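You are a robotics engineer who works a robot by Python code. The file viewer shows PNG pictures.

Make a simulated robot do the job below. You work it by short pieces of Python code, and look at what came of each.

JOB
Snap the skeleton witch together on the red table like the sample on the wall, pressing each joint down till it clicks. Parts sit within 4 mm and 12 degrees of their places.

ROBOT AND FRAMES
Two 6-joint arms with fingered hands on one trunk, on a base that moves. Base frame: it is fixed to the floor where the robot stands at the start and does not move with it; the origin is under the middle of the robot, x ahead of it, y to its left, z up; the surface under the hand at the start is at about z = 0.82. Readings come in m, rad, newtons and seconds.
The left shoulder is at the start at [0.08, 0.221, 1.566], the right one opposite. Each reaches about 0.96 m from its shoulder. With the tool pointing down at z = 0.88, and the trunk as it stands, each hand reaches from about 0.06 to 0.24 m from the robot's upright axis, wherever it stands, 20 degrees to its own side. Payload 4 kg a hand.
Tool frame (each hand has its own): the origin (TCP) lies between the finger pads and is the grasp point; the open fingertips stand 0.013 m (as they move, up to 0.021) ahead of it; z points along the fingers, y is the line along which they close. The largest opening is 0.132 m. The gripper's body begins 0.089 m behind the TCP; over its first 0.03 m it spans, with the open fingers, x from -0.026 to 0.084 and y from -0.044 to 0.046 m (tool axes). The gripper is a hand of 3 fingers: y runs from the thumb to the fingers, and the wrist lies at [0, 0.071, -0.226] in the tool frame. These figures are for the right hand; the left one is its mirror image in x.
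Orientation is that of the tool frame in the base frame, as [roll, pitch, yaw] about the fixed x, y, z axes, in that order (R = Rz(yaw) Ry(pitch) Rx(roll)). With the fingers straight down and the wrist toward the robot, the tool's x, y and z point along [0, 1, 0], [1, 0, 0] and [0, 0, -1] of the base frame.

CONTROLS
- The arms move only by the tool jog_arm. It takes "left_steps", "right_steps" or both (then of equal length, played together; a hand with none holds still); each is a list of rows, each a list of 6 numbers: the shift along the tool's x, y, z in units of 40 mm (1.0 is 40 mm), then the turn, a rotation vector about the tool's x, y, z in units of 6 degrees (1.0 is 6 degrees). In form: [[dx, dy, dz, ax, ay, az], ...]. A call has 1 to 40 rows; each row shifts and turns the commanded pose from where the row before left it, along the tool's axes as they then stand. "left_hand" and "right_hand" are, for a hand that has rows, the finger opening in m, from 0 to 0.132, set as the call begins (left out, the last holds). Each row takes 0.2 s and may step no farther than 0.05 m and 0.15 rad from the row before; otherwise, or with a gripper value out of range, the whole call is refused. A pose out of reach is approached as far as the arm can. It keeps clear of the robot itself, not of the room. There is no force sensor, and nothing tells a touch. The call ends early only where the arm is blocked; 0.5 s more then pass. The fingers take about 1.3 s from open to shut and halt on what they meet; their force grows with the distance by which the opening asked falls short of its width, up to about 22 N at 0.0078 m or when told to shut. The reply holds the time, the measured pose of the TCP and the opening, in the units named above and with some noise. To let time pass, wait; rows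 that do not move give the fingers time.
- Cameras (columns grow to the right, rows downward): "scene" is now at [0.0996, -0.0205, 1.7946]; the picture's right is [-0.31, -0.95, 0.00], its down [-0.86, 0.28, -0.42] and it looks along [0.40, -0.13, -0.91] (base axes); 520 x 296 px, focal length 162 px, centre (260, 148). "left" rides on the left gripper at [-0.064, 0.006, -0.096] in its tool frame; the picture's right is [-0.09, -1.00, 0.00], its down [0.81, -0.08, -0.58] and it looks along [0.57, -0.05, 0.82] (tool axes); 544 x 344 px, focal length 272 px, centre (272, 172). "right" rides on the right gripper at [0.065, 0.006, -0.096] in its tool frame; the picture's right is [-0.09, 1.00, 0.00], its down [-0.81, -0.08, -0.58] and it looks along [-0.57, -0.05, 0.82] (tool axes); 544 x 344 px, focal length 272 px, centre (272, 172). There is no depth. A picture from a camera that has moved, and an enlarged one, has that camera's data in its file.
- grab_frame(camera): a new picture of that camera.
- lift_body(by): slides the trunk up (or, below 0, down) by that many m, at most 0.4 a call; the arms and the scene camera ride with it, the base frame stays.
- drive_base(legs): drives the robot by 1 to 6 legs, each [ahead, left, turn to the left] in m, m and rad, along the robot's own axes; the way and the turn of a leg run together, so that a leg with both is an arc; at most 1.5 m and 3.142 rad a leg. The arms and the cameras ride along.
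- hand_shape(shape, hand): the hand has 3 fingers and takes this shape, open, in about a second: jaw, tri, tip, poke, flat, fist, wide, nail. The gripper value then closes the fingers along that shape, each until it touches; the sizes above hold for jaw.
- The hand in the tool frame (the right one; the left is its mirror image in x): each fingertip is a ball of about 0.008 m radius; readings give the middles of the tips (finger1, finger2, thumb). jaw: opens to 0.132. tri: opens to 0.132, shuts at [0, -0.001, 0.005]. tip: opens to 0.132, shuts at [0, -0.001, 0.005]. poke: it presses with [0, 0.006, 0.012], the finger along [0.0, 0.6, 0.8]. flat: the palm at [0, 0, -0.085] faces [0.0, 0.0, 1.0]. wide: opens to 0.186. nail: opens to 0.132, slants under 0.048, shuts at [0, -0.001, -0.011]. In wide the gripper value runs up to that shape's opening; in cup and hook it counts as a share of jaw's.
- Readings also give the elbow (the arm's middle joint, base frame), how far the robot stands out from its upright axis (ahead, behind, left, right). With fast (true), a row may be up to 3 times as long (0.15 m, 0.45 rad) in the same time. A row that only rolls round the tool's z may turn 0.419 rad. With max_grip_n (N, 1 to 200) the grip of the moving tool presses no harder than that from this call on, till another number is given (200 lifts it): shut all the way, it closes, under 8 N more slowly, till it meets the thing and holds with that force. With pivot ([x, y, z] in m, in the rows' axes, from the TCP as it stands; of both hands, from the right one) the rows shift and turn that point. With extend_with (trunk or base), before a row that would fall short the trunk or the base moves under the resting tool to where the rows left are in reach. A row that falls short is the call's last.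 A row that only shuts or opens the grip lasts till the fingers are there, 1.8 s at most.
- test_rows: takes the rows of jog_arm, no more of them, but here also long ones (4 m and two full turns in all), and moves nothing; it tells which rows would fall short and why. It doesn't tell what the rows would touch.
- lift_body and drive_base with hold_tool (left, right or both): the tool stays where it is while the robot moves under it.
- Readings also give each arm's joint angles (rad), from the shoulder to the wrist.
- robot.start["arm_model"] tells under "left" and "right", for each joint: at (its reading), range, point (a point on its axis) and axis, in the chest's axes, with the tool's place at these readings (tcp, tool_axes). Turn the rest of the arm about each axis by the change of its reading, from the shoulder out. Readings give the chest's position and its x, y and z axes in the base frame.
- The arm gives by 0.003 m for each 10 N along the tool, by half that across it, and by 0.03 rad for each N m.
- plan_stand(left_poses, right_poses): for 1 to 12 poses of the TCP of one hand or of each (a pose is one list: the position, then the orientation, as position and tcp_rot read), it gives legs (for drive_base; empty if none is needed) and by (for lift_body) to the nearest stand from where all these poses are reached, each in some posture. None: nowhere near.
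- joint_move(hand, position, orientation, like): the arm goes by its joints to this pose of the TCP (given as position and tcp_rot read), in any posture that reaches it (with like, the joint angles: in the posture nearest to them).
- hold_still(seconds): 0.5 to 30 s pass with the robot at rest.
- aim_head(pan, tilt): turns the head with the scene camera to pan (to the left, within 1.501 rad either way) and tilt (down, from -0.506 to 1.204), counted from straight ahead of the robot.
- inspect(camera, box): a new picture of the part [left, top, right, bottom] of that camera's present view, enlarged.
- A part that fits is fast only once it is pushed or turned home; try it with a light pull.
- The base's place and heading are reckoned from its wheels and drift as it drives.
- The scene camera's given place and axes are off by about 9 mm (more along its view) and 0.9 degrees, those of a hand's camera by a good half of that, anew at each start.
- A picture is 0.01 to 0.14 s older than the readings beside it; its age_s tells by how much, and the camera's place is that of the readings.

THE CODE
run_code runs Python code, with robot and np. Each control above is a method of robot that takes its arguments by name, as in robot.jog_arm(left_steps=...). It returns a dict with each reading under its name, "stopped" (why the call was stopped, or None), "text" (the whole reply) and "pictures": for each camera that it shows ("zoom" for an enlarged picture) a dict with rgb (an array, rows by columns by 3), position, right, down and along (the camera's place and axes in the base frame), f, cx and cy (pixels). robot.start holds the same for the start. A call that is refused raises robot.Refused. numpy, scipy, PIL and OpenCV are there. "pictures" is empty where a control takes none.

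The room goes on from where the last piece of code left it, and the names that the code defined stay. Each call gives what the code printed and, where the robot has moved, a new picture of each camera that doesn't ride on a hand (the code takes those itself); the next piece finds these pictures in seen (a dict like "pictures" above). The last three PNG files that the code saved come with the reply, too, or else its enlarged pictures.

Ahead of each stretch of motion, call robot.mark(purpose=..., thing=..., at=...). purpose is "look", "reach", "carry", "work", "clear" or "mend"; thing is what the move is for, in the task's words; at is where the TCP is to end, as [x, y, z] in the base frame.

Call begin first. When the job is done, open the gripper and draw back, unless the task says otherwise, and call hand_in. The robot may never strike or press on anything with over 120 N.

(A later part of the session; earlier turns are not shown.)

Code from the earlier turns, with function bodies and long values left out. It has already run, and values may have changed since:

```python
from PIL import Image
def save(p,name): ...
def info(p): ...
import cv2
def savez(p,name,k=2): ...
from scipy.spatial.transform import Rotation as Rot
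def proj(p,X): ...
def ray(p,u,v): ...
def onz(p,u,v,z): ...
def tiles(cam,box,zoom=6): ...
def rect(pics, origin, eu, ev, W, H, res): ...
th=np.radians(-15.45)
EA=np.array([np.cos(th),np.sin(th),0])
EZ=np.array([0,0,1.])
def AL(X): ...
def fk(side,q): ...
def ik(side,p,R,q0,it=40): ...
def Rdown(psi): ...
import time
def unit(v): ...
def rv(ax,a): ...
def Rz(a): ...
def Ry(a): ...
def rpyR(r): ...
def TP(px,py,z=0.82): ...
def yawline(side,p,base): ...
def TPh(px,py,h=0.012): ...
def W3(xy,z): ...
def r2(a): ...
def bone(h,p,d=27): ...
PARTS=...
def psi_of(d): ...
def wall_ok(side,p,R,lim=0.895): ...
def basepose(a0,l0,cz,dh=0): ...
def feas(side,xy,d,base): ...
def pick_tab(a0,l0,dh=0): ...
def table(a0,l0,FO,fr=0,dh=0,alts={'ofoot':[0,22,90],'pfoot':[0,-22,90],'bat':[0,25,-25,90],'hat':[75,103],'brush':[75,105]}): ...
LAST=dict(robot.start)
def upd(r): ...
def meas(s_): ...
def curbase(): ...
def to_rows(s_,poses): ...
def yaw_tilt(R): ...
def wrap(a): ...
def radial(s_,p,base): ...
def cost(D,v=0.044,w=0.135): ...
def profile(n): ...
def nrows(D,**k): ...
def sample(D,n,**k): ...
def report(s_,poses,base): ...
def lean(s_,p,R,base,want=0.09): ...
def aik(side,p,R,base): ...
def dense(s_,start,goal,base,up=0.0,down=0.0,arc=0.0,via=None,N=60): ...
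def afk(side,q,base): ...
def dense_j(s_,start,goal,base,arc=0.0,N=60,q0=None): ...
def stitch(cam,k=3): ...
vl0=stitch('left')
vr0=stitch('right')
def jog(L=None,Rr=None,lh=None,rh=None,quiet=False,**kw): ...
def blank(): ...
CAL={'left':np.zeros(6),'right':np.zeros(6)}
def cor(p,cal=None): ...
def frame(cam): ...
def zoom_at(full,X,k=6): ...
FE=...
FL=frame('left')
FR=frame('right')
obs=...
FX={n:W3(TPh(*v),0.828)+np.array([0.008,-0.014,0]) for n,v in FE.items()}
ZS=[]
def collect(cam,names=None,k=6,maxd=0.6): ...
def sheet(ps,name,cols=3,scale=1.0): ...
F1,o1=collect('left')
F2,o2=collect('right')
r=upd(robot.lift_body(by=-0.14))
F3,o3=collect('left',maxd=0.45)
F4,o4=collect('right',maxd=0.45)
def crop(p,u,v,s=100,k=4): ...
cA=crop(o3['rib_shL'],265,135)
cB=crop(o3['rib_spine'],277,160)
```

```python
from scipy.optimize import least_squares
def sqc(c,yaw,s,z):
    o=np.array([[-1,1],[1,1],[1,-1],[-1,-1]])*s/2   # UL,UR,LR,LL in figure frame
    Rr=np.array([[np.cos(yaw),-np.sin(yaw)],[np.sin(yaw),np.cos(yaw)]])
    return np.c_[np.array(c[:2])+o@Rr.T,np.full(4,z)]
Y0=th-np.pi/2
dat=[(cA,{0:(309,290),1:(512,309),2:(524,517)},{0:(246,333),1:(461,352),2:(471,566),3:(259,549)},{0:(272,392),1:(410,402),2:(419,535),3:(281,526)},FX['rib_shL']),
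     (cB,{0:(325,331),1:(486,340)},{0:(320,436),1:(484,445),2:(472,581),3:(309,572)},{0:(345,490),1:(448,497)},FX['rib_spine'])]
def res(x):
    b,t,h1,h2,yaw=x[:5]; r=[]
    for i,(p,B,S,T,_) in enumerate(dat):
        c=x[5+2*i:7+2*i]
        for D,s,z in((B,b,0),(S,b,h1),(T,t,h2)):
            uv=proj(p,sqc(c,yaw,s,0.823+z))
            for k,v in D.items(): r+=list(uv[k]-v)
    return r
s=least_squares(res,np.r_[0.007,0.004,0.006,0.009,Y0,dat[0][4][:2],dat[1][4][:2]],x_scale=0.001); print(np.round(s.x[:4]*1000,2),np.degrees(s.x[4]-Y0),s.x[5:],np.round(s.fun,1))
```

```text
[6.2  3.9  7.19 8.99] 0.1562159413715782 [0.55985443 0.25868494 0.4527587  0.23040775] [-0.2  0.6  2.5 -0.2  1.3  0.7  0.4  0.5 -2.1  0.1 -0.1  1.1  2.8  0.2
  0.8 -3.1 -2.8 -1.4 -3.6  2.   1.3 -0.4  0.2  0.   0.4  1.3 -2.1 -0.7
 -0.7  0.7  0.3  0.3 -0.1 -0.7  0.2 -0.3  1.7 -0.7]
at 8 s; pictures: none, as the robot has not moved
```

```python
from scipy.optimize import minimize
from scipy.ndimage import map_coordinates, gaussian_filter
from PIL import ImageDraw
GEO=dict(b=0.0062,t=0.0039,h1=0.0072,h2=0.009,hole=0.0072,ring=0.0095,tab=0.0093)
def model(kind,view_local):
    # segments in the feature frame (origin: peg top centre or hole top centre); view_local = direction to the camera
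    S=[]; o=np.array([[-1,1],[1,1],[1,-1],[-1,-1]])/2.
    def sq(s,z): return np.c_[o*s,np.full(4,z)]
    if kind[0]=='p':
        B=sq(GEO['b'],-GEO['h2']); M=sq(GEO['b'],GEO['h1']-GEO['h2']); T=sq(GEO['t'],0)
        nrm=np.array([[0,1,0],[1,0,0],[0,-1,0],[-1,0,0]]); vis=nrm@view_local>0.03
        cn=np.c_[nrm[:,:2]*1.8,np.full(4,1.15)]; cvis=cn@view_local>0
        for i in range(4):
            j=(i+1)%4
            if cvis[i]: S.append((M[i],M[j],1.0))
            S.append((T[i],T[j],0.5))
            if vis[i]: S.append((B[i],B[j],1.0))
            if vis[i] or vis[i-1]: S.append((B[i],M[i],1.0))
    else:
        H=sq(GEO['hole'],0)
        for i in range(4): S.append((H[i],H[(i+1)%4],1.0))
        if kind=='hr':
            a=np.linspace(0,2*np.pi,25); C=np.c_[np.cos(a),np.sin(a),0*a]*GEO['ring']
            for i in range(24):
                if (C[i]+C[i+1])@view_local<0: S.append((C[i],C[i+1],0.25))
    return S
def pts_of(S,step=0.0003):
    P=[];D=[];W=[]
    for a,b,w in S:
        n=max(2,int(np.linalg.norm(b-a)/step)); f=(np.arange(n)+0.5)/n; f=0.06+0.88*f
        P.append(a+f[:,None]*(b-a)); D.append(np.tile(unit(b-a),(n,1))); W.append(np.full(n,w))
    return np.vstack(P),np.vstack(D),np.concatenate(W)
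def grads(p,sig,c=None):
    key=('g',round(sig,2))
    I=np.log(p['rgb'].astype(np.float32).mean(2)+8)
    gx=gaussian_filter(I,sig,order=(0,1))*sig; gy=gaussian_filter(I,sig,order=(1,0))*sig
    m=np.hypot(gx,gy)+1e-6; c=c or 0.12; w=m/(m+c)
    return gx/m,gy/m,w
def fit(p0,kind,X,yaw,search=0.004,yaws=(0,),Rb=None,freeyaw=True,c=None):
    p=cor(p0); X=np.array(X,float); Rb=np.eye(3) if Rb is None else Rb; zax=Rb[:,2]
    H,W=p['rgb'].shape[:2]; ppm=p['f']/((X-p['position'])@p['along'])
    def geom(X,yaw,P,D):
        Rr=Rb@Rz(yaw); Q=X+P@Rr.T; uv=proj(p,Q); d=proj(p,Q+1e-4*D@Rr.T)-uv; L=np.linalg.norm(d,axis=1); d/=L[:,None]+1e-12
        return uv-0.5,np.c_[-d[:,1],d[:,0]],L/(1e-4*ppm)
    def mk(X,yaw): return pts_of(model(kind,(Rb@Rz(yaw)).T@unit(p['position']-X)))
    def onplane(u,v):
        o,d=ray(p,u,v); return o+d*((X-o)@zax)/(d@zax)
    ux,uy,w=grads(p0,max(1.2,0.00018*ppm),c); C2=(w*(ux*ux-uy*uy)).astype(np.float32); S2=(w*2*ux*uy).astype(np.float32)
    best=None; rad=int(search*ppm); u0=proj(p,X)
    for dy in yaws:
        P,D,Wt=mk(X,yaw+np.radians(dy)); uv,n,L=geom(X,yaw+np.radians(dy),P,D); Wt=Wt*L
        sc=np.zeros((2*rad+1,2*rad+1),np.float32); pad=rad+400
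        Cp=np.pad(C2,pad); Sp=np.pad(S2,pad)
        for (u,v),(nx,ny),ww in zip(np.round(uv).astype(int),n,Wt):
            if not(-390<u<W+390 and -390<v<H+390): continue
            sl=(slice(v+pad-rad,v+pad+rad+1),slice(u+pad-rad,u+pad+rad+1))
            sc+=ww*((nx*nx-ny*ny)*Cp[sl]+2*nx*ny*Sp[sl])
        sc/=Wt.sum(); j,i=np.unravel_index(sc.argmax(),sc.shape)
        if best is None or sc[j,i]>best[0]: best=(sc[j,i],i-rad,j-rad,dy)
    X1=onplane(u0[0]+best[1],u0[1]+best[2]); y1=yaw+np.radians(best[3])
    for sig in (max(1.2,0.00018*ppm),max(0.9,0.00008*ppm)):
        ux,uy,w=grads(p0,sig,c); C2=w*(ux*ux-uy*uy); S2=w*2*ux*uy
        P,D,Wt=mk(X1,y1)
        def f(x):
            uv,n,L=geom(X1+Rb@np.array([x[0],x[1],0])*1e-3,y1+(x[2]*0.1 if freeyaw else 0),P,D); co=[uv[:,1],uv[:,0]]
            return -np.sum(Wt*L*((n[:,0]**2-n[:,1]**2)*map_coordinates(C2,co,order=1)+2*n[:,0]*n[:,1]*map_coordinates(S2,co,order=1)))/np.sum(Wt*L)+(0 if freeyaw else x[2]**2)
        s=minimize(f,np.zeros(3),method='Nelder-Mead',options=dict(initial_simplex=np.r_[np.zeros((1,3)),np.eye(3)*0.15],xatol=0.003,fatol=1e-4))
        X1=X1+Rb@np.array([s.x[0],s.x[1],0])*1e-3; y1+=s.x[2]*0.1 if freeyaw else 0
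    return dict(X=X1,yaw=y1,score=-s.fun,uv=proj(p,X1),pic=p0,kind=kind,Rb=Rb,ppm=ppm,name=p0.get('name'))
def overlay(ft,size=400,half=0.012,label=None):
    p=cor(ft['pic']); u,v=proj(p,ft['X']-ft['Rb'][:,2]*(0.003 if ft['kind'][0]=='p' else 0)); s=half*ft['ppm']; k=size/(2*s)
    A=np.array([[k,0,-(u-s)*k+0.5*k-0.5],[0,k,-(v-s)*k+0.5*k-0.5]])
    im=cv2.warpAffine(p['rgb'],A,(size,size),flags=cv2.INTER_CUBIC); g=np.percentile(im,98); im=(255*np.clip(im/max(g,30)*0.9,0,1)**0.8).astype(np.uint8)
    im=Image.fromarray(im); d=ImageDraw.Draw(im); Rr=ft['Rb']@Rz(ft['yaw'])
    for a,b,w in model(ft['kind'],Rr.T@unit(p['position']-ft['X'])):
        for f in np.linspace(0,1,5 if w>0.3 else 2):
            q=(proj(p,ft['X']+Rr@(a+f*(b-a)))-[u-s,v-s])*k; d.ellipse([q[0]-1.5,q[1]-1.5,q[0]+0.5,q[1]+0.5],fill=(0,255,0))
    d.text((3,3),'%s %s %.2f'%(label or ft['name'],ft['pic'].get('cam'),ft['score']),fill=(255,255,0))
    return dict(rgb=np.array(im),name='',cam='')
ROT={n:np.radians(v[1])+Y0 for n,v in PARTS.items()}; ROT['ofore']=np.radians(85-129)+Y0; ROT['pfoot']=np.radians(-80)+Y0; ROT['pupper']=np.radians(113+60)+Y0; ROT['pfore']=np.radians(91+28)+Y0
def kind_of(n):
    if n.endswith('_h'): return 'h' if n.split('_')[0] in('skull','hat','bat','bow','broom') else 'hr'
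    return 'p'
for n in FX: FX[n][2]=0.832 if kind_of(n)=='p' else 0.834
FX['rib_bow'][2]=0.843
t0=time.time(); FITS=[]
for p in ZS:
    n=p['name']; FITS.append(fit(p,kind_of(n),FX[n],ROT[n.split('_')[0]],search=0.028,yaws=(-8,0,8)))
print(time.time()-t0)
sheet([overlay(f,230) for f in FITS],'a.png',7)
for i,f in enumerate(FITS): print(i,f['name'],f['pic']['cam'],round(f['score'],2),np.round(f['X'],4),round(np.degrees(f['yaw']-Y0),1))
```

```text
19.382458448410034
0 rib_neck left 0.37 [0.5762 0.1962 0.832 ] 1.7
1 rib_shL left 0.49 [0.5597 0.2585 0.832 ] -0.8
2 rib_shR left 0.47 [0.5295 0.1517 0.832 ] -0.5
3 rib_spine left 0.44 [0.4537 0.2308 0.832 ] 0.2
4 rib_bow left 0.36 [0.5406 0.2063 0.843 ] -0.0
5 skull_h left 0.73 [ 0.4801 -0.0711  0.834 ] -3.4
6 skull_p left 0.48 [ 0.5261 -0.083   0.832 ] -2.6
7 othigh_h left 0.64 [ 0.3765 -0.1001  0.834 ] -91.2
8 othigh_p left 0.45 [ 0.4155 -0.0318  0.832 ] -91.3
9 brush_h left 0.58 [ 0.3479 -0.1541  0.834 ] 87.4
10 rib_neck right 0.4 [0.5634 0.183  0.832 ] 2.5
11 rib_shR right 0.38 [0.5255 0.1581 0.832 ] -0.6
12 rib_bow right 0.39 [0.5299 0.1925 0.843 ] 3.7
13 oupper_p right 0.39 [0.6843 0.0298 0.832 ] 36.5
14 ohand_h right 0.46 [ 0.453  -0.3045  0.834 ] 47.3
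15 ohand_p right 0.42 [ 0.4841 -0.2708  0.832 ] 46.6
16 pthigh_h right 0.44 [ 0.5029 -0.226   0.834 ] -94.1
17 pthigh_p right 0.35 [ 0.4963 -0.1509  0.832 ] -94.3
18 skull_h right 0.61 [ 0.4731 -0.0646  0.834 ] -2.2
19 skull_p right 0.32 [ 0.516  -0.0808  0.832 ] -3.5
20 othigh_h right 0.53 [ 0.3743 -0.0988  0.834 ] -91.5
21 othigh_p right 0.15 [ 0.4114 -0.0326  0.832 ] -103.1
22 broom_h right 0.32 [ 0.394  -0.2227  0.834 ] 87.3
23 broom_p right 0.41 [ 0.3598 -0.3235  0.832 ] 90.6
24 brush_h right 0.54 [ 0.347  -0.1501  0.834 ] 87.4
25 rib_neck left 0.36 [0.5768 0.1956 0.832 ] -0.1
26 rib_shL left 0.46 [0.5598 0.2588 0.832 ] -0.2
27 rib_shR left 0.48 [0.5295 0.1505 0.832 ] -0.4
28 rib_spine left 0.48 [0.4526 0.2305 0.832 ] 0.3
29 rib_bow left 0.39 [0.5405 0.2057 0.843 ] 0.1
30 ohand_h right 0.37 [ 0.4562 -0.3036  0.834 ] 47.1
31 ohand_p right 0.35 [ 0.4866 -0.2704  0.832 ] 46.3
32 pthigh_h right 0.37 [ 0.5055 -0.2264  0.834 ] -94.0
33 pthigh_p right 0.27 [ 0.4988 -0.1531  0.832 ] -92.7
34 skull_h right 0.21 [ 0.5068 -0.0869  0.834 ] 2.8
35 skull_p right 0.32 [ 0.5183 -0.0839  0.832 ] -2.7
36 othigh_h right 0.38 [ 0.3796 -0.1017  0.834 ] -91.0
37 othigh_p right 0.3 [ 0.4159 -0.0366  0.832 ] -98.0
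38 broom_h right 0.18 [ 0.399  -0.2392  0.834 ] 91.0
39 broom_p right 0.3 [ 0.3646 -0.3225  0.832 ] 89.3
40 brush_h right 0.44 [ 0.3528 -0.152   0.834 ] 86.7
at 8 s; pictures: a.png
```

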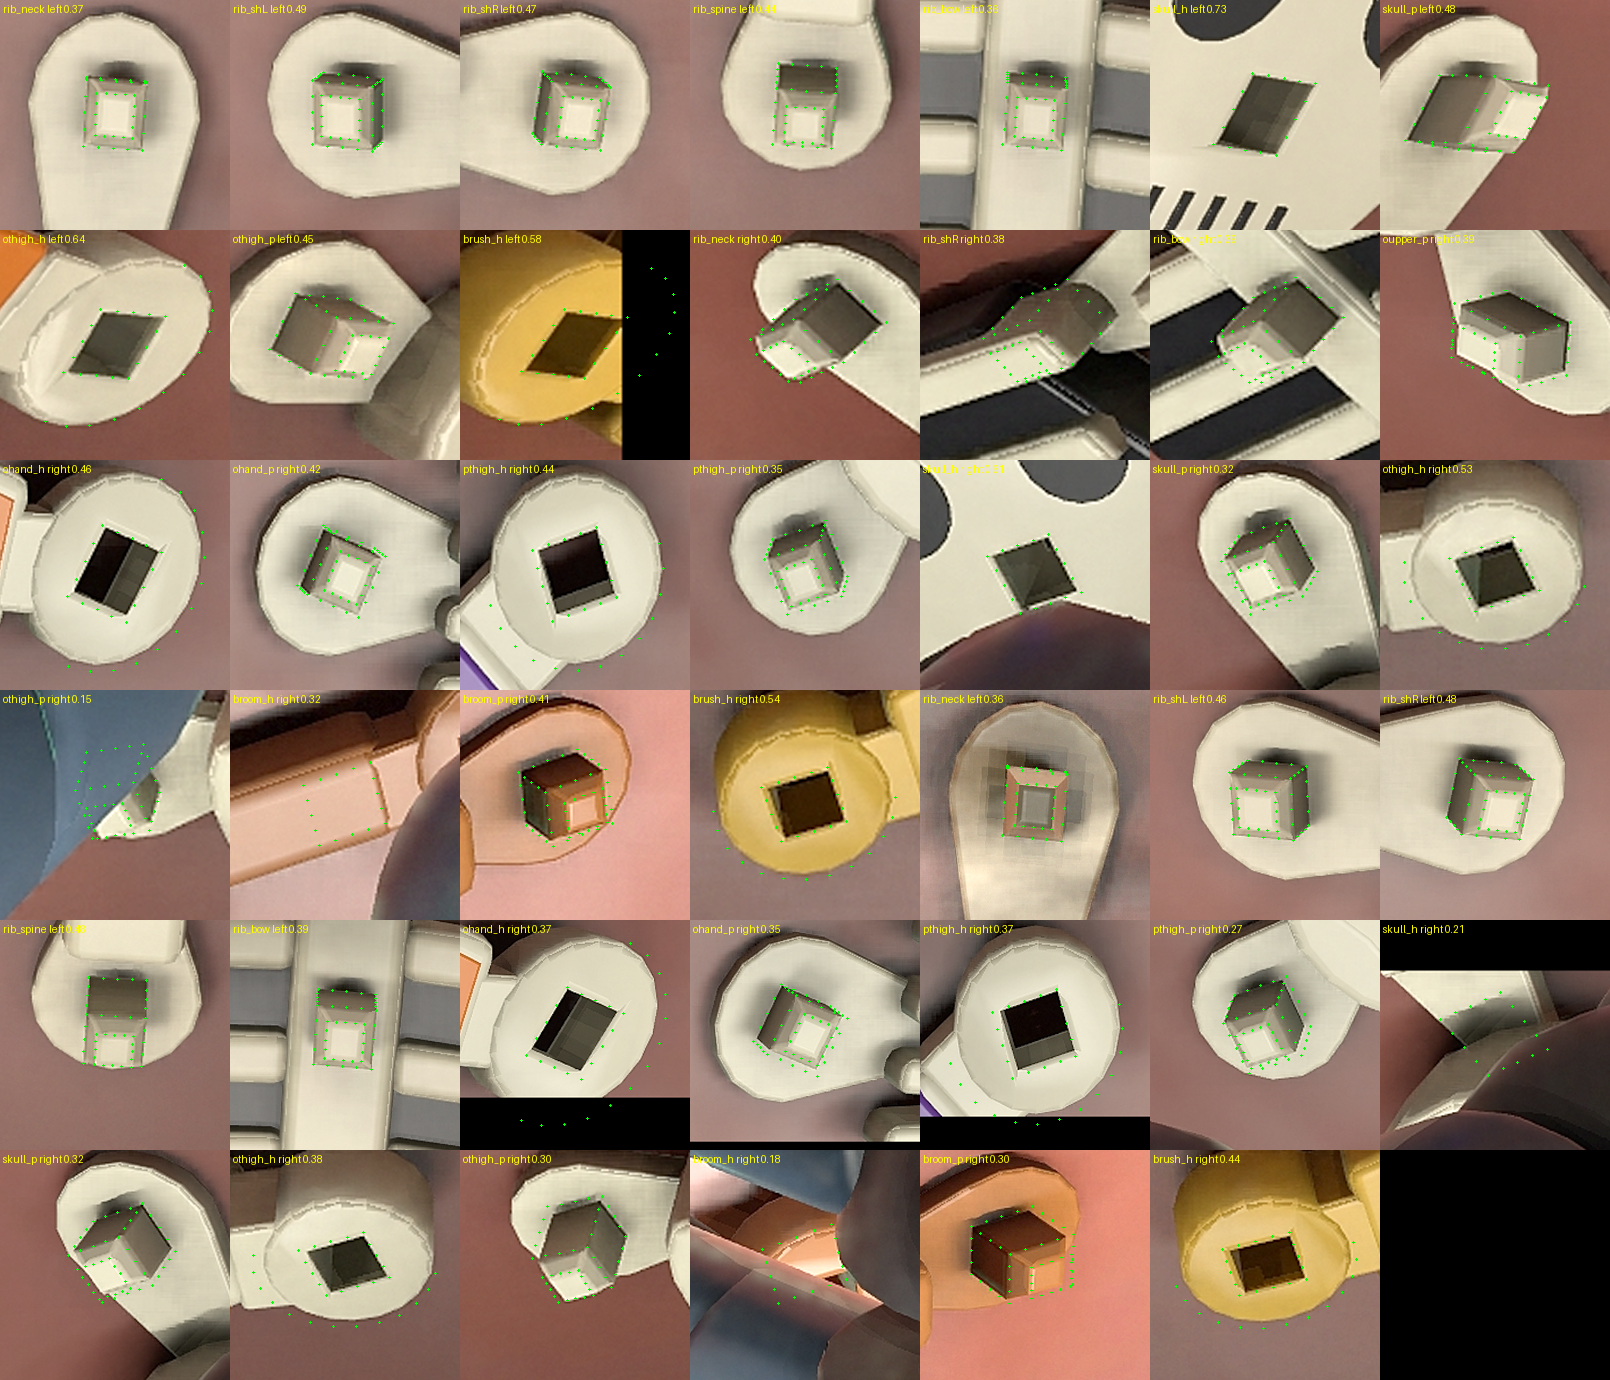

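```python
def camR(p):
    Rc=np.c_[p['right'],p['down'],p['along']].astype(float); U,_,V=np.linalg.svd(Rc); return U@V
for F in [vl0,F1,F3,vr0,F2,F4]:
    p,R=F['tool']; print(F['cam'],np.round(R.T@(F['position']-p)*1000,2),np.round(R.T@camR(F),4).T.ravel())
TIPZ=[]
def tipzooms(cam):
    F=frame(cam); p,R=meas(cam); out=[]
    for i,t in enumerate(LAST[cam+'_fingertips']):
        z=zoom_at(F,p+R@np.array(t),4); z['name']='tip%d'%i; z['tip']=np.array(t); out.append(z)
    return out
tz=tipzooms('left')+tipzooms('right')
def showtip(z,rad=0.008):
    p,R=z['tool']; q=cor(z); C=p+R@z['tip']; d=unit(C-q['position']); e1=unit(np.cross(d,[0,0,1])); e2=np.cross(d,e1)
    im=Image.fromarray((255*(z['rgb']/255.)**0.6).astype(np.uint8)); dr=ImageDraw.Draw(im)
    for a in np.linspace(0,2*np.pi,48):
        u,v=proj(q,C+rad*(np.cos(a)*e1+np.sin(a)*e2)); dr.ellipse([u-1,v-1,u+1,v+1],fill=(0,255,0))
    return dict(rgb=np.array(im),name=z['name'],cam=z['cam'])
sheet([showtip(z) for z in tz],'a.png',3)
```

```text
left [-64.61   6.83 -95.88] [-9.330e-02 -9.956e-01  9.000e-04  8.141e-01 -7.680e-02 -5.757e-01
  5.732e-01 -5.290e-02  8.177e-01]
left [-63.17   5.9  -98.35] [-0.0911 -0.9958  0.001   0.8135 -0.075  -0.5768  0.5744 -0.0518  0.8169]
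left [-63.11   6.6  -95.78] [-0.0921 -0.9957 -0.0014  0.8152 -0.0746 -0.5744  0.5718 -0.0541  0.8186]
right [ 65.7    6.69 -95.95] [-0.0921  0.9957 -0.0012 -0.8142 -0.076  -0.5755 -0.5732 -0.052   0.8178]
right [ 63.81   6.32 -95.18] [-9.290e-02  9.957e-01 -4.000e-04 -8.127e-01 -7.600e-02 -5.777e-01
 -5.752e-01 -5.330e-02  8.163e-01]
right [ 63.01   5.37 -95.33] [-9.360e-02  9.956e-01 -6.000e-04 -8.131e-01 -7.680e-02 -5.770e-01
 -5.745e-01 -5.360e-02  8.167e-01]
at 8 s; pictures: a.png
```

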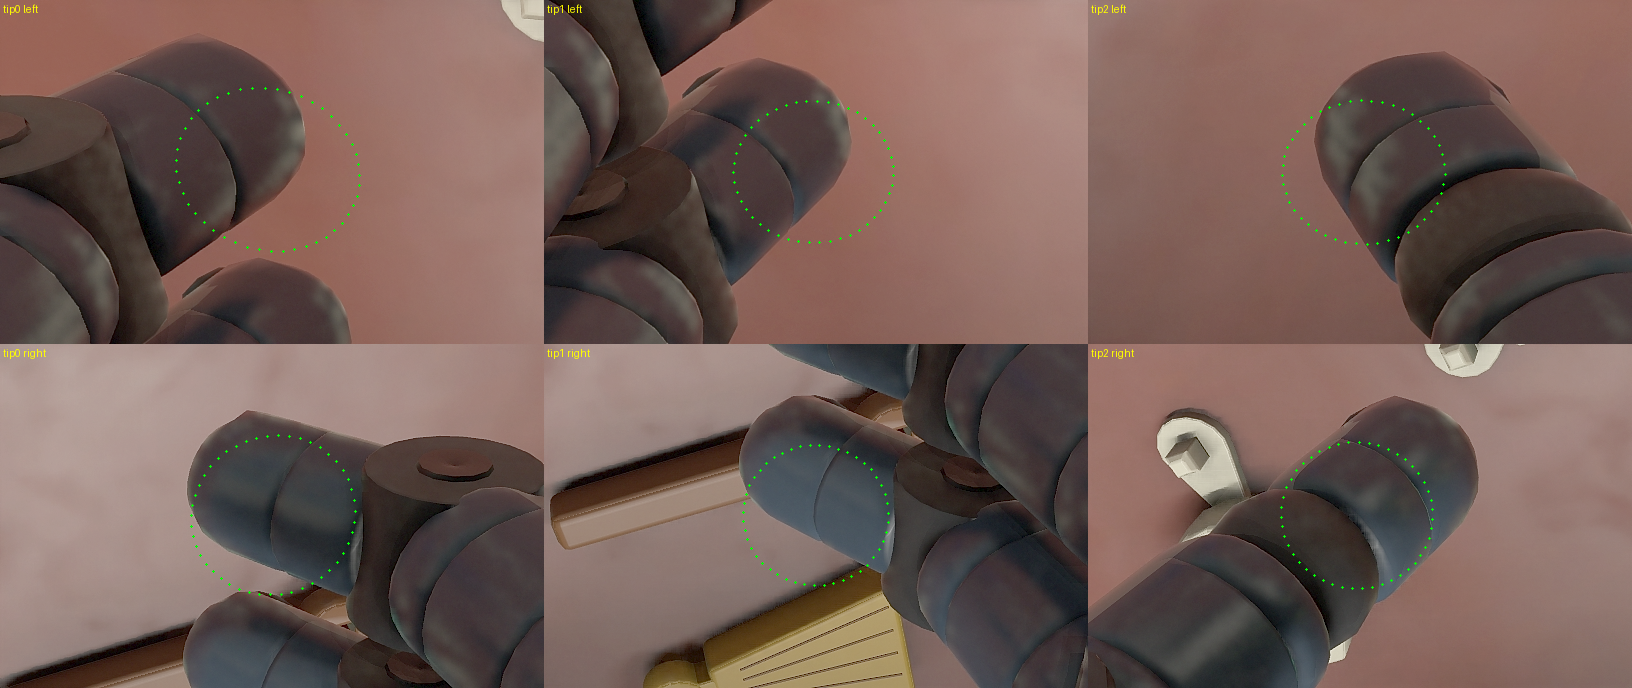

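```python
print(F3['position']-F1['position'],F4['position']-F2['position'])
print(Rot.from_matrix(camR(F3)@camR(F1).T).as_rotvec(degrees=True),Rot.from_matrix(camR(F4)@camR(F2).T).as_rotvec(degrees=True))
print(repr(F3['position']),repr(F3['along']),F3['f'],o3['rib_shL']['position'],o3['rib_shL']['f'],o3['rib_shL']['cx'])
print(tz[0]['position'],tz[0]['age_s'],F3['age_s'])
sheet([dict(rgb=(255*(z['rgb']/255.)**0.6).astype(np.uint8)) for z in tz],'a.png',3)
```

```text
[-0.0006 -0.0006 -0.1399] [-1.100e-03 -1.000e-04 -1.385e-01]
[-0.07364177 -0.22184935  0.11576809] [-0.01821805 -0.11122899 -0.04401443]
array([0.5876, 0.1964, 1.033 ]) array([-0.4946,  0.0724, -0.8661]) 271.5 [0.5876 0.1964 1.033 ] 1622.9 759.2
[0.5876 0.1964 1.033 ] 0.025 0.025
at 8 s; pictures: a.png
```

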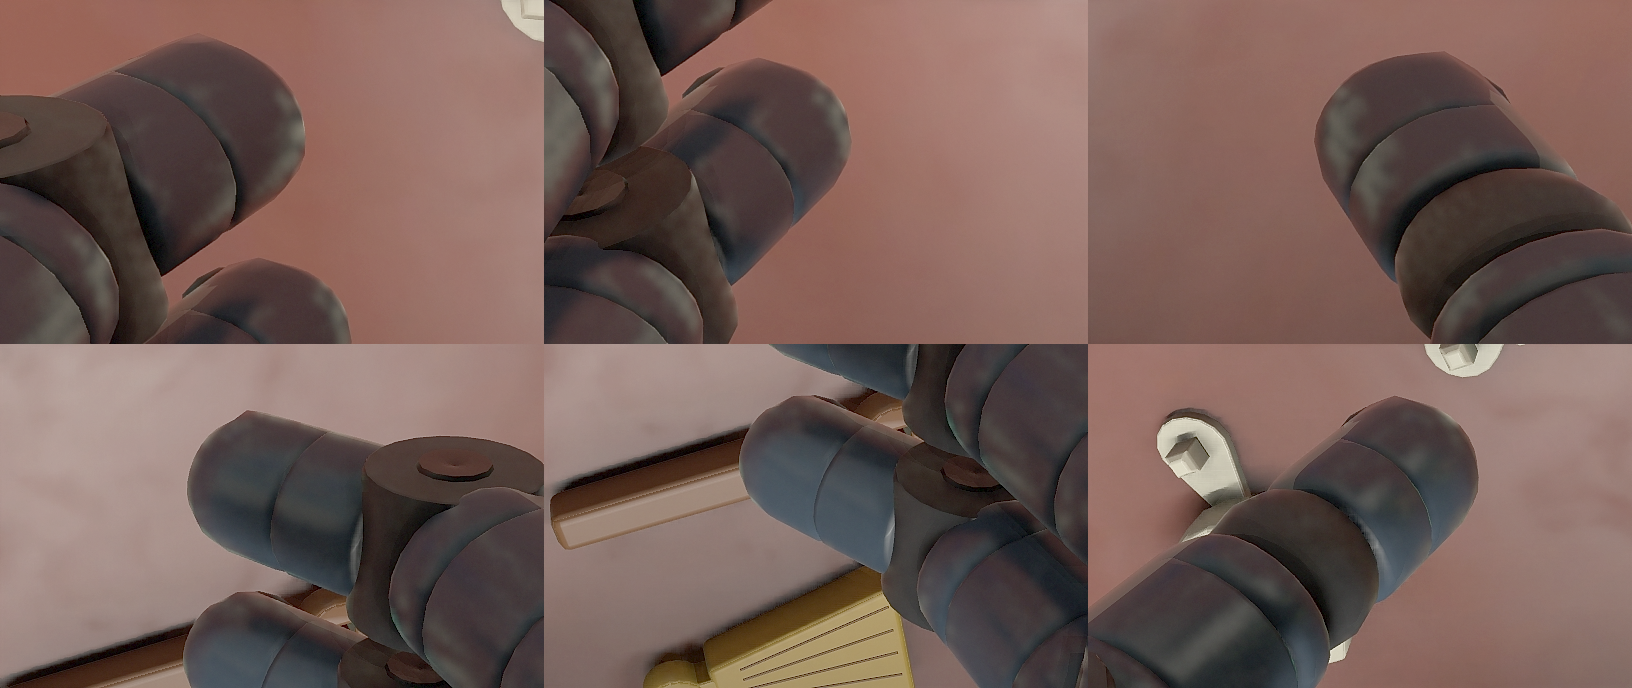

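```python
MS={'left':[],'right':[]}
def addmount(F):
    p,R=F['tool']; MS[F['cam']].append((R.T@(F['position']-p),R.T@camR(F)))
for F in [vl0,F1,F3,vr0,F2,F4]: addmount(F)
def nominal(cam):
    S=np.diag([-1.,1,1]); ts=[t for t,R in MS[cam]]; Rs=[R for t,R in MS[cam]]; o='left' if cam=='right' else 'right'
    ts+=[S@t for t,R in MS[o]]; Rs+=[S@R@S for t,R in MS[o]]
    return np.mean(ts,0),Rot.from_matrix(Rs).mean().as_matrix()
NOM={c:nominal(c) for c in MS}; print(NOM)
MOUNT={c:np.zeros(6) for c in MS}   # true = nominal + shift (tool axes), rotvec (tool axes)
def mount(cam,m=None):
    m=MOUNT[cam] if m is None else m
    return NOM[cam][0]+m[:3],Rot.from_rotvec(m[3:]).as_matrix()@NOM[cam][1]
def toolpose(p):
    if p.get('T') is not None: return p['T']
    t,Rm=NOM[p['cam']]; R1=camR(p)@Rm.T; p1=np.array(p['position'])-R1@t; p2,R2=p['tool']
    return (p1+p2)/2,Rot.from_matrix([R1,R2]).mean().as_matrix()
def cor(p,m=None,T=None):
    cam=p.get('cam')
    if cam not in MOUNT: return p
    tp,tR=toolpose(p) if T is None else T; t,Rm=mount(cam,m); q=dict(p); q['position']=tp+tR@t; q['right'],q['down'],q['along']=(tR@Rm).T; q['cam']=None; return q
tips_px=[[(260,62),(290,95),(304,135),(295,178),(270,205)],[(256,76),(291,103),(306,138),(299,172),(276,200)],[(292,60),(252,85),(230,120),(228,150),(242,185)],
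 [(215,88),(192,121),(189,156),(205,188),(235,208)],[(231,60),(204,84),(196,121),(211,158),(241,181)],[(347,64),(377,94),(390,131),(380,164),(357,191)]]
TIPOBS=[(z,px) for z,px in zip(tz,tips_px)]
def zclass(n):
    if n=='rib_bow': return n
    if kind_of(n)=='p': return 'peg'
    return 'ring' if n.split('_')[0] not in('skull','hat','bat','bow','broom','brush','pelvis','ofoot','pfoot') else n
def bundle(OB,verbose=True):
    # OB: list of (point key, picture, uv)
    keys=sorted({o[0] for o in OB}); zc=sorted({zclass(k.split('@')[0]) for k in keys}); views=sorted({(o[1]['cam'],o[1]['t']) for o in OB})
    T={}
    for k,p,uv in OB: T[p['cam'],p['t']]=toolpose(p)
    ki={k:i for i,k in enumerate(keys)}; vi={v:i for i,v in enumerate(views)}; zi=[zc.index(zclass(k.split('@')[0])) for k in keys]
    z0=np.array([ZH.get(z,0.833) for z in zc]); xy0=np.zeros((len(keys),2))
    for k,p,uv in OB: xy0[ki[k]]=onz(cor(p),*uv,z0[zi[ki[k]]])[:2]
    nk,nz,nv=len(keys),len(zc),len(views)
    def unpack(x): return {'left':x[:6],'right':x[6:12]},x[12:12+nz]+z0,x[12+nz:12+nz+2*nk].reshape(-1,2)+xy0,x[12+nz+2*nk:].reshape(-1,6)
    iv=np.array([vi[p['cam'],p['t']] for k,p,uv in OB]); ik_=np.array([ki[k] for k,p,uv in OB]); nuv=np.array([[(uv[0]-p['cx'])/p['f'],(uv[1]-p['cy'])/p['f']] for k,p,uv in OB])
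    Tp=np.array([T[v][0] for v in views]); TR=np.array([T[v][1] for v in views]); isl=np.array([v[0]=='left' for v in views]); zi=np.array(zi)
    def res(x,split=False):
        m,z,xy,dv=unpack(x); ml,mr=mount('left',m['left']),mount('right',m['right'])
        mt=np.where(isl[:,None],ml[0],mr[0]); mR=np.where(isl[:,None,None],ml[1],mr[1])
        R=Rot.from_rotvec(dv[:,3:]).as_matrix()@TR; C=Tp+dv[:,:3]+np.einsum('vij,vj->vi',R,mt); RC=R@mR
        X=np.c_[xy,z[zi]][ik_]; d=np.einsum('oji,oj->oi',RC[iv],X-C[iv]); e=(d[:,:2]/d[:,2:]-nuv)*d[:,2:]
        r1=(e/(0.00012+0.0005*d[:,2:])).ravel(); r2_=[]
        for zz,px in TIPOBS:
            t,Rm=mount(zz['cam'],m[zz['cam']])
            for u,v in px:
                dd=unit(Rm@np.array([(u-zz['cx'])/zz['f'],(v-zz['cy'])/zz['f'],1])); r2_.append((np.linalg.norm(np.cross(zz['tip']-t,dd))-0.008)/0.0012)
        r3=np.r_[x[0:3]/0.004,x[3:6]/0.007,x[6:9]/0.004,x[9:12]/0.007,(dv/np.array([6e-4]*3+[1.5e-3]*3)).ravel(),x[12:12+nz]/0.02]
        if split: return e,np.array(r2_),dv
        return np.r_[r1,r2_,r3]
    x0=np.zeros(12+nz+2*nk+6*nv); x0[:6]=MOUNT['left']; x0[6:12]=MOUNT['right']
    s=least_squares(res,x0,x_scale=1e-3,loss='soft_l1',f_scale=2.0); m,z,xy,dv=unpack(s.x); e,rt,dv=res(s.x,True)
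    sd=np.sqrt(np.diag(np.linalg.inv(s.jac.T@s.jac)))
    if verbose:
        for i,c in enumerate(('left','right')): print(c,np.round(m[c][:3]*1e3,2),np.round(np.degrees(m[c][3:]),2),'sd',np.round(sd[6*i:6*i+3]*1e3,2),np.round(np.degrees(sd[6*i+3:6*i+6]),2))
        print({k:(round(v,4),round(w*1e3,1)) for k,v,w in zip(zc,z.tolist(),sd[12:12+nz].tolist())}); print('rms mm',np.sqrt((e**2).mean())*1e3,'tips',np.sqrt((rt**2).mean())*1.2,'view rms',np.sqrt((dv[:,:3]**2).mean())*1e3,np.degrees(np.sqrt((dv[:,3:]**2).mean())))
        print([(OB[i][0],OB[i][1]['cam'],OB[i][1]['t'],np.round(e[i]*1e3,2).tolist()) for i in np.argsort(-np.linalg.norm(e,axis=1))[:4]])
    return m,dict(zip(zc,z)),{k:np.r_[xy[i],z[zi[i]]] for k,i in ki.items()},{v:(T[v][0]+dv[i,:3],Rot.from_rotvec(dv[i,3:]).as_matrix()@T[v][1]) for v,i in vi.items()}
ZH={'rib_bow':0.843}
bad={11,21,22,34,38}
OB=[(f['name'],f['pic'],f['uv']) for i,f in enumerate(FITS) if i not in bad]
m,zz,PT,TV=bundle(OB)
```

```text
{'left': (array([-0.06390285,  0.00628673, -0.09607565]), array([[-9.25187537e-02,  8.13794346e-01,  5.73741268e-01],
       [-9.95710843e-01, -7.58729804e-02, -5.29453352e-02],
       [ 4.44845563e-04, -5.76178838e-01,  8.17323528e-01]])), 'right': (array([ 0.06390285,  0.00628673, -0.09607565]), array([[-9.25187537e-02, -8.13794346e-01, -5.73741268e-01],
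       [ 9.95710843e-01, -7.58729804e-02, -5.29453352e-02],
       [-4.44845563e-04, -5.76178838e-01,  8.17323528e-01]]))}
left [ 7.6  -1.34  5.9 ] [0.16 0.08 0.2 ] sd [0.75 0.7  0.84] [0.2  0.2  0.18]
right [  1.22  -2.76 -12.85] [0.07 0.15 0.19] sd [0.89 0.6  1.39] [0.14 0.2  0.17]
{'brush_h': (0.8356, 1.5), 'peg': (0.8349, 1.3), 'rib_bow': (0.8461, 1.4), 'ring': (0.8356, 1.4), 'skull_h': (0.8408, 1.3)}
rms mm 0.06720440835736827 tips 0.445950778274698 view rms 0.22770879557753865 0.02021463544595106
[('broom_p', 'right', 6.2, [0.13, -0.16]), ('pthigh_p', 'right', 6.2, [0.15, -0.08]), ('ohand_p', 'right', 6.2, [-0.04, 0.16]), ('othigh_h', 'right', 6.2, [-0.17, 0.03])]
at 8 s; pictures: none, as the robot has not moved
```

```python
MOUNT=m; ZH.update(zz)
for n in FX:
    if n in PT: FX[n]=PT[n].copy()
    else: FX[n][2]=ZH.get(zclass(n),0.8356)
good=[f for i,f in enumerate(FITS) if i not in bad]
def scan(key,vals,fs):
    old=GEO[key]; out=[]
    for v in vals:
        GEO[key]=v; out.append(np.mean([fit(f['pic'],f['kind'],FX[f['name']],f['yaw'],search=0.002)['score'] for f in fs]))
    GEO[key]=old; print(key,[(round(v*1e3,2),round(float(o),3)) for v,o in zip(vals,out)])
hs=[f for f in good if f['kind']=='hr'][:8]; ps=[f for f in good if f['kind']=='p'][::3]
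scan('hole',[0.0064,0.0066,0.0068,0.007,0.0072,0.0074],hs); 
scan('b',[0.0056,0.0058,0.006,0.0062,0.0064],ps)
cC=crop(o4['othigh_h'],230,160); cD=crop(o4['othigh_p'],310,140)
sheet([cC,cD],'a.png',2)
```

```text
hole [(6.4, 0.586), (6.6, 0.648), (6.8, 0.661), (7.0, 0.62), (7.2, 0.54), (7.4, 0.475)]
b [(5.6, 0.394), (5.8, 0.443), (6.0, 0.445), (6.2, 0.378), (6.4, 0.323)]
at 8 s; pictures: a.png
```

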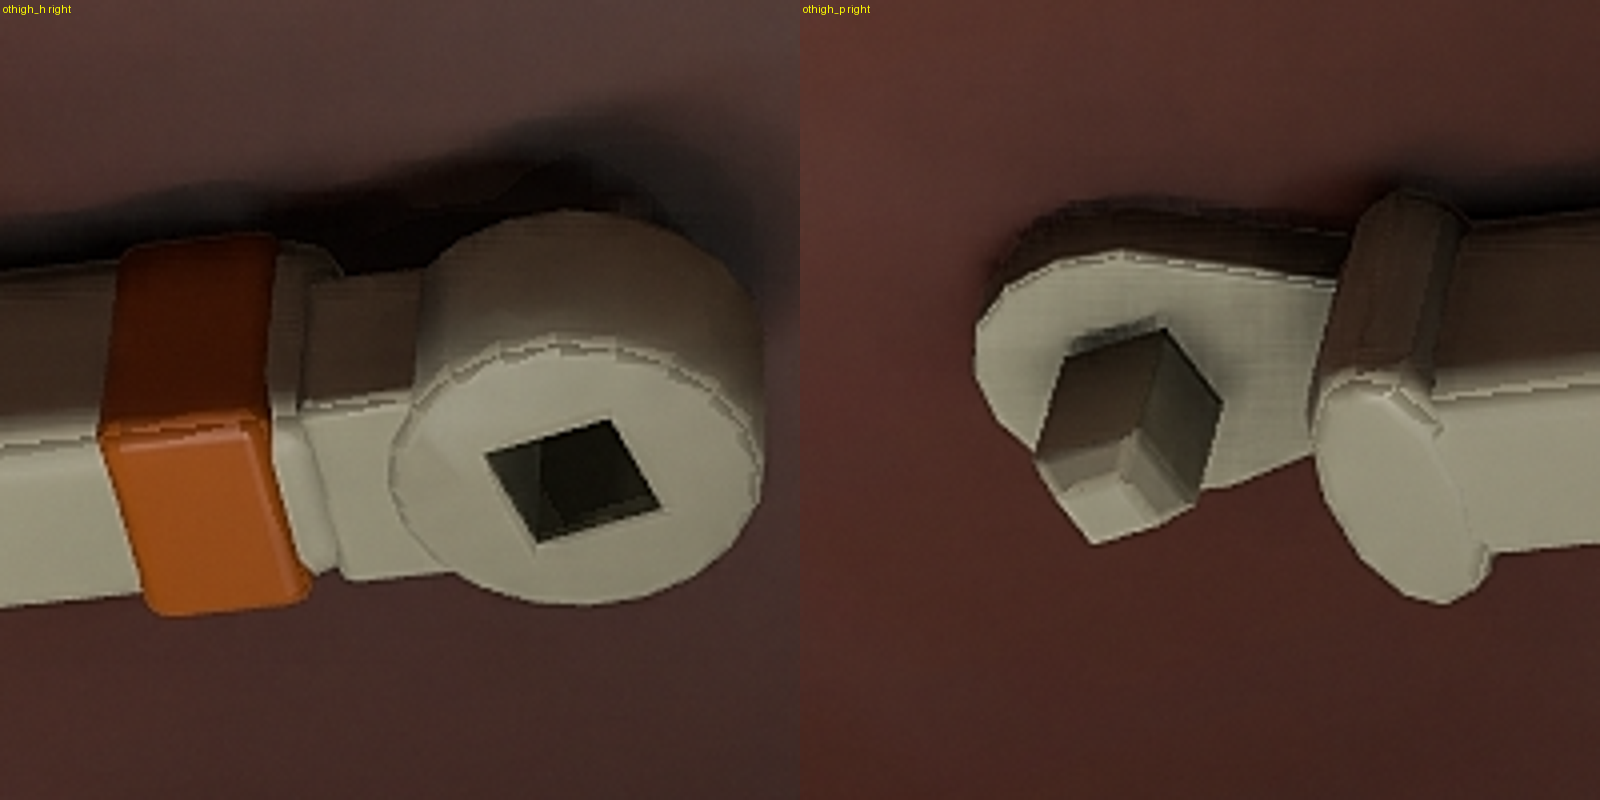

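```python
def vheight(p,top,bot,ztop):
    q=cor(p); X=onz(q,*top,ztop); s=least_squares(lambda h:proj(q,X-EZ*h[0])-bot,[0.01]); return round(s.x[0]*1e3,2),np.round(s.fun,1)
print('band',vheight(cC,(268,420),(277,237),0.836),'ring',vheight(cC,(560,342),(575,210),0.8356),'tab',vheight(cD,(322,252),(332,200),0.826),'knob',vheight(cD,(595,378),(625,192),0.836))
q=cor(cC); print('ring dia',np.linalg.norm(onz(q,390,475,0.8352)-onz(q,763,480,0.8352)),'shaft w',np.linalg.norm(onz(q,50,440,0.835)-onz(q,90,598,0.835)))
GEO.update(b=0.0059,t=0.0037,h1=0.0069,h2=0.0087,hole=0.00675,ring=0.009)
scan('h2',[0.0083,0.0085,0.0087,0.0089,0.0091],ps); scan('h1',[0.0065,0.0067,0.0069,0.0071,0.0073],ps); scan('t',[0.0033,0.0035,0.0037,0.0039],ps); scan('ring',[0.0086,0.0088,0.009,0.0092],hs)
good=[fit(f['pic'],f['kind'],FX[f['name']],f['yaw'],search=0.002) for f in good]
OB=[(f['name'],f['pic'],f['uv']) for f in good]
m,zz,PT,TV=bundle(OB)
sheet([overlay(f,230) for f in good],'a.png',7)
```

```text
band (np.float64(12.48), array([7.5, 0.7])) ring (np.float64(9.04), array([-9.6, -0.4])) tab (np.float64(3.53), array([5.2, 1.6])) knob (np.float64(12.42), array([15.1,  3.7]))
ring dia 0.01837748882457732 shaft w 0.011294635865994567
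h2 [(8.3, 0.447), (8.5, 0.45), (8.7, 0.451), (8.9, 0.448), (9.1, 0.443)]
h1 [(6.5, 0.429), (6.7, 0.441), (6.9, 0.451), (7.1, 0.459), (7.3, 0.462)]
t [(3.3, 0.436), (3.5, 0.445), (3.7, 0.451), (3.9, 0.452)]
ring [(8.6, 0.696), (8.8, 0.711), (9.0, 0.724), (9.2, 0.721)]
left [ 7.51 -1.19  5.95] [0.18 0.1  0.12] sd [0.76 0.7  0.85] [0.2  0.2  0.18]
right [  1.05  -2.72 -13.12] [0.13 0.25 0.13] sd [0.89 0.6  1.39] [0.14 0.2  0.17]
{'brush_h': (0.8356, 1.5), 'peg': (0.8346, 1.3), 'rib_bow': (0.8455, 1.4), 'ring': (0.8357, 1.4), 'skull_h': (0.8409, 1.3)}
rms mm 0.032116525796073526 tips 0.462271958515948 view rms 0.2132422108385056 0.013622564781644872
[('rib_shR', 'left', 6.2, [-0.09, -0.06]), ('skull_p', 'right', 6.2, [0.04, -0.09]), ('rib_bow', 'left', 6.2, [0.08, -0.01]), ('skull_p', 'left', 6.2, [-0.08, -0.03])]
at 8 s; pictures: a.png
```

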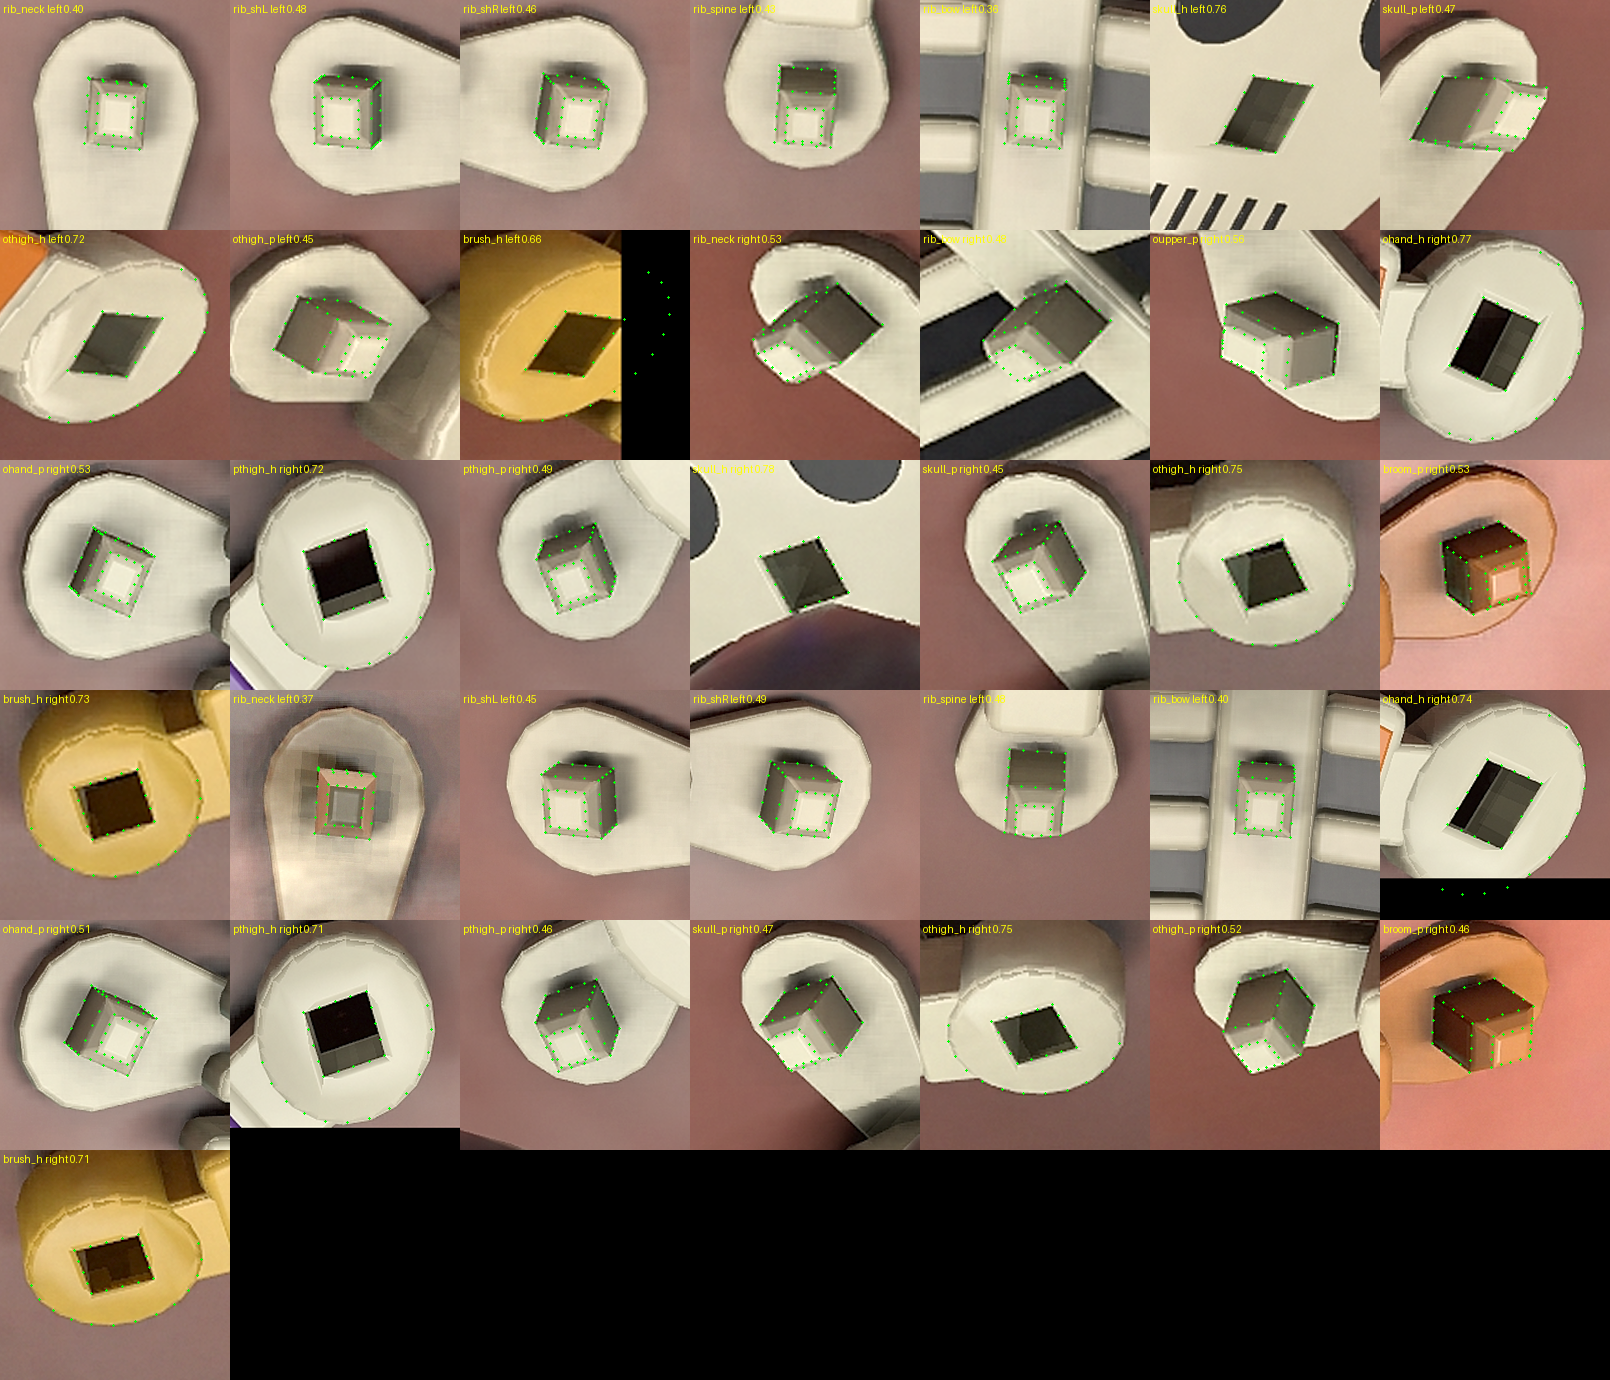

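```python
MOUNT=m; ZH.update(zz); GEO.update(h1=0.0071,t=0.0038)
for n in PT: FX[n]=PT[n].copy()
ZT=0.8227
def ortho(pics,c,yaw,z,half=(0.07,0.07),res=0.00016,grid=10,marks=(),gamma=0.75):
    ex=np.array([np.cos(yaw),np.sin(yaw),0]); ey=np.array([-np.sin(yaw),np.cos(yaw),0]); W,H=int(2*half[0]/res),int(2*half[1]/res)
    o=np.r_[c[:2],z]-ex*half[0]+ey*half[1]
    im=rect([cor(p) for p in pics],o,ex,-ey,W,H,res); im=Image.fromarray((255*(im/255.)**gamma).astype(np.uint8)); d=ImageDraw.Draw(im)
    px=lambda x,y:((x*1e-3+half[0])/res,(half[1]-y*1e-3)/res)
    for x in range(-300,301,grid):
        u,v=px(x,0)
        if 0<=u<W: d.text((u-8,2),str(x),fill=(255,255,0))
        u,v=px(0,x)
        if 0<=v<H: d.text((2,v-5),str(x),fill=(255,255,0))
        for y in range(-300,301,grid):
            u,v=px(x,y)
            if 0<=u<W and 0<=v<H: d.ellipse([u-1,v-1,u+1,v+1],fill=(0,255,255))
    for (x,y,r) in marks:
        u,v=px(x,y); rr=r*1e-3/res; d.ellipse([u-rr,v-rr,u+rr,v+rr],outline=(0,255,0))
    return dict(rgb=np.array(im))
def cover(F,c,rad,k=3):
    # enlarged pictures that cover a disc on the table
    q=cor(F); a=np.linspace(0,2*np.pi,16); uv=proj(q,np.array(c)+rad*np.c_[np.cos(a),np.sin(a),0*a]); H,W=F['rgb'].shape[:2]
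    b=[max(0,uv[:,0].min()),max(0,uv[:,1].min()),min(W,uv[:,0].max()),min(H,uv[:,1].max())]
    b[0]=min(b[0],W-W/k-1); b[1]=min(b[1],H-H/k-1)
    ts=tiles(F['cam'],b,k)
    for p in ts: p['cam']=F['cam']; p['t']=F['t']; p['tool']=F.get('tool'); p['T']=F.get('T')
    return ts
O=(FX['rib_shL']+FX['rib_shR'])/2; d=FX['rib_shR']-FX['rib_shL']; yw=np.arctan2(d[1],d[0]); print(O,np.degrees(yw-Y0),np.linalg.norm(d))
for n in ['rib_neck','rib_bow','rib_spine']: print(n,np.round(Rz(yw).T@(FX[n]-O)*1e3,2))
cv_=cover(F3,O-0.03*EA,0.07)
sheet([ortho(cv_,O,yw,0.833,(0.075,0.11),0.0002)],'a.png',1)
```

```text
[0.53899312 0.20463235 0.83464863] -0.3713888935946689 0.10752816520622571
rib_neck [-0.09 31.86  0.  ]
rib_bow [-0.04 -4.01 10.89]
rib_spine [-5.000e-02 -9.164e+01  0.000e+00]
at 8 s; pictures: a.png
```

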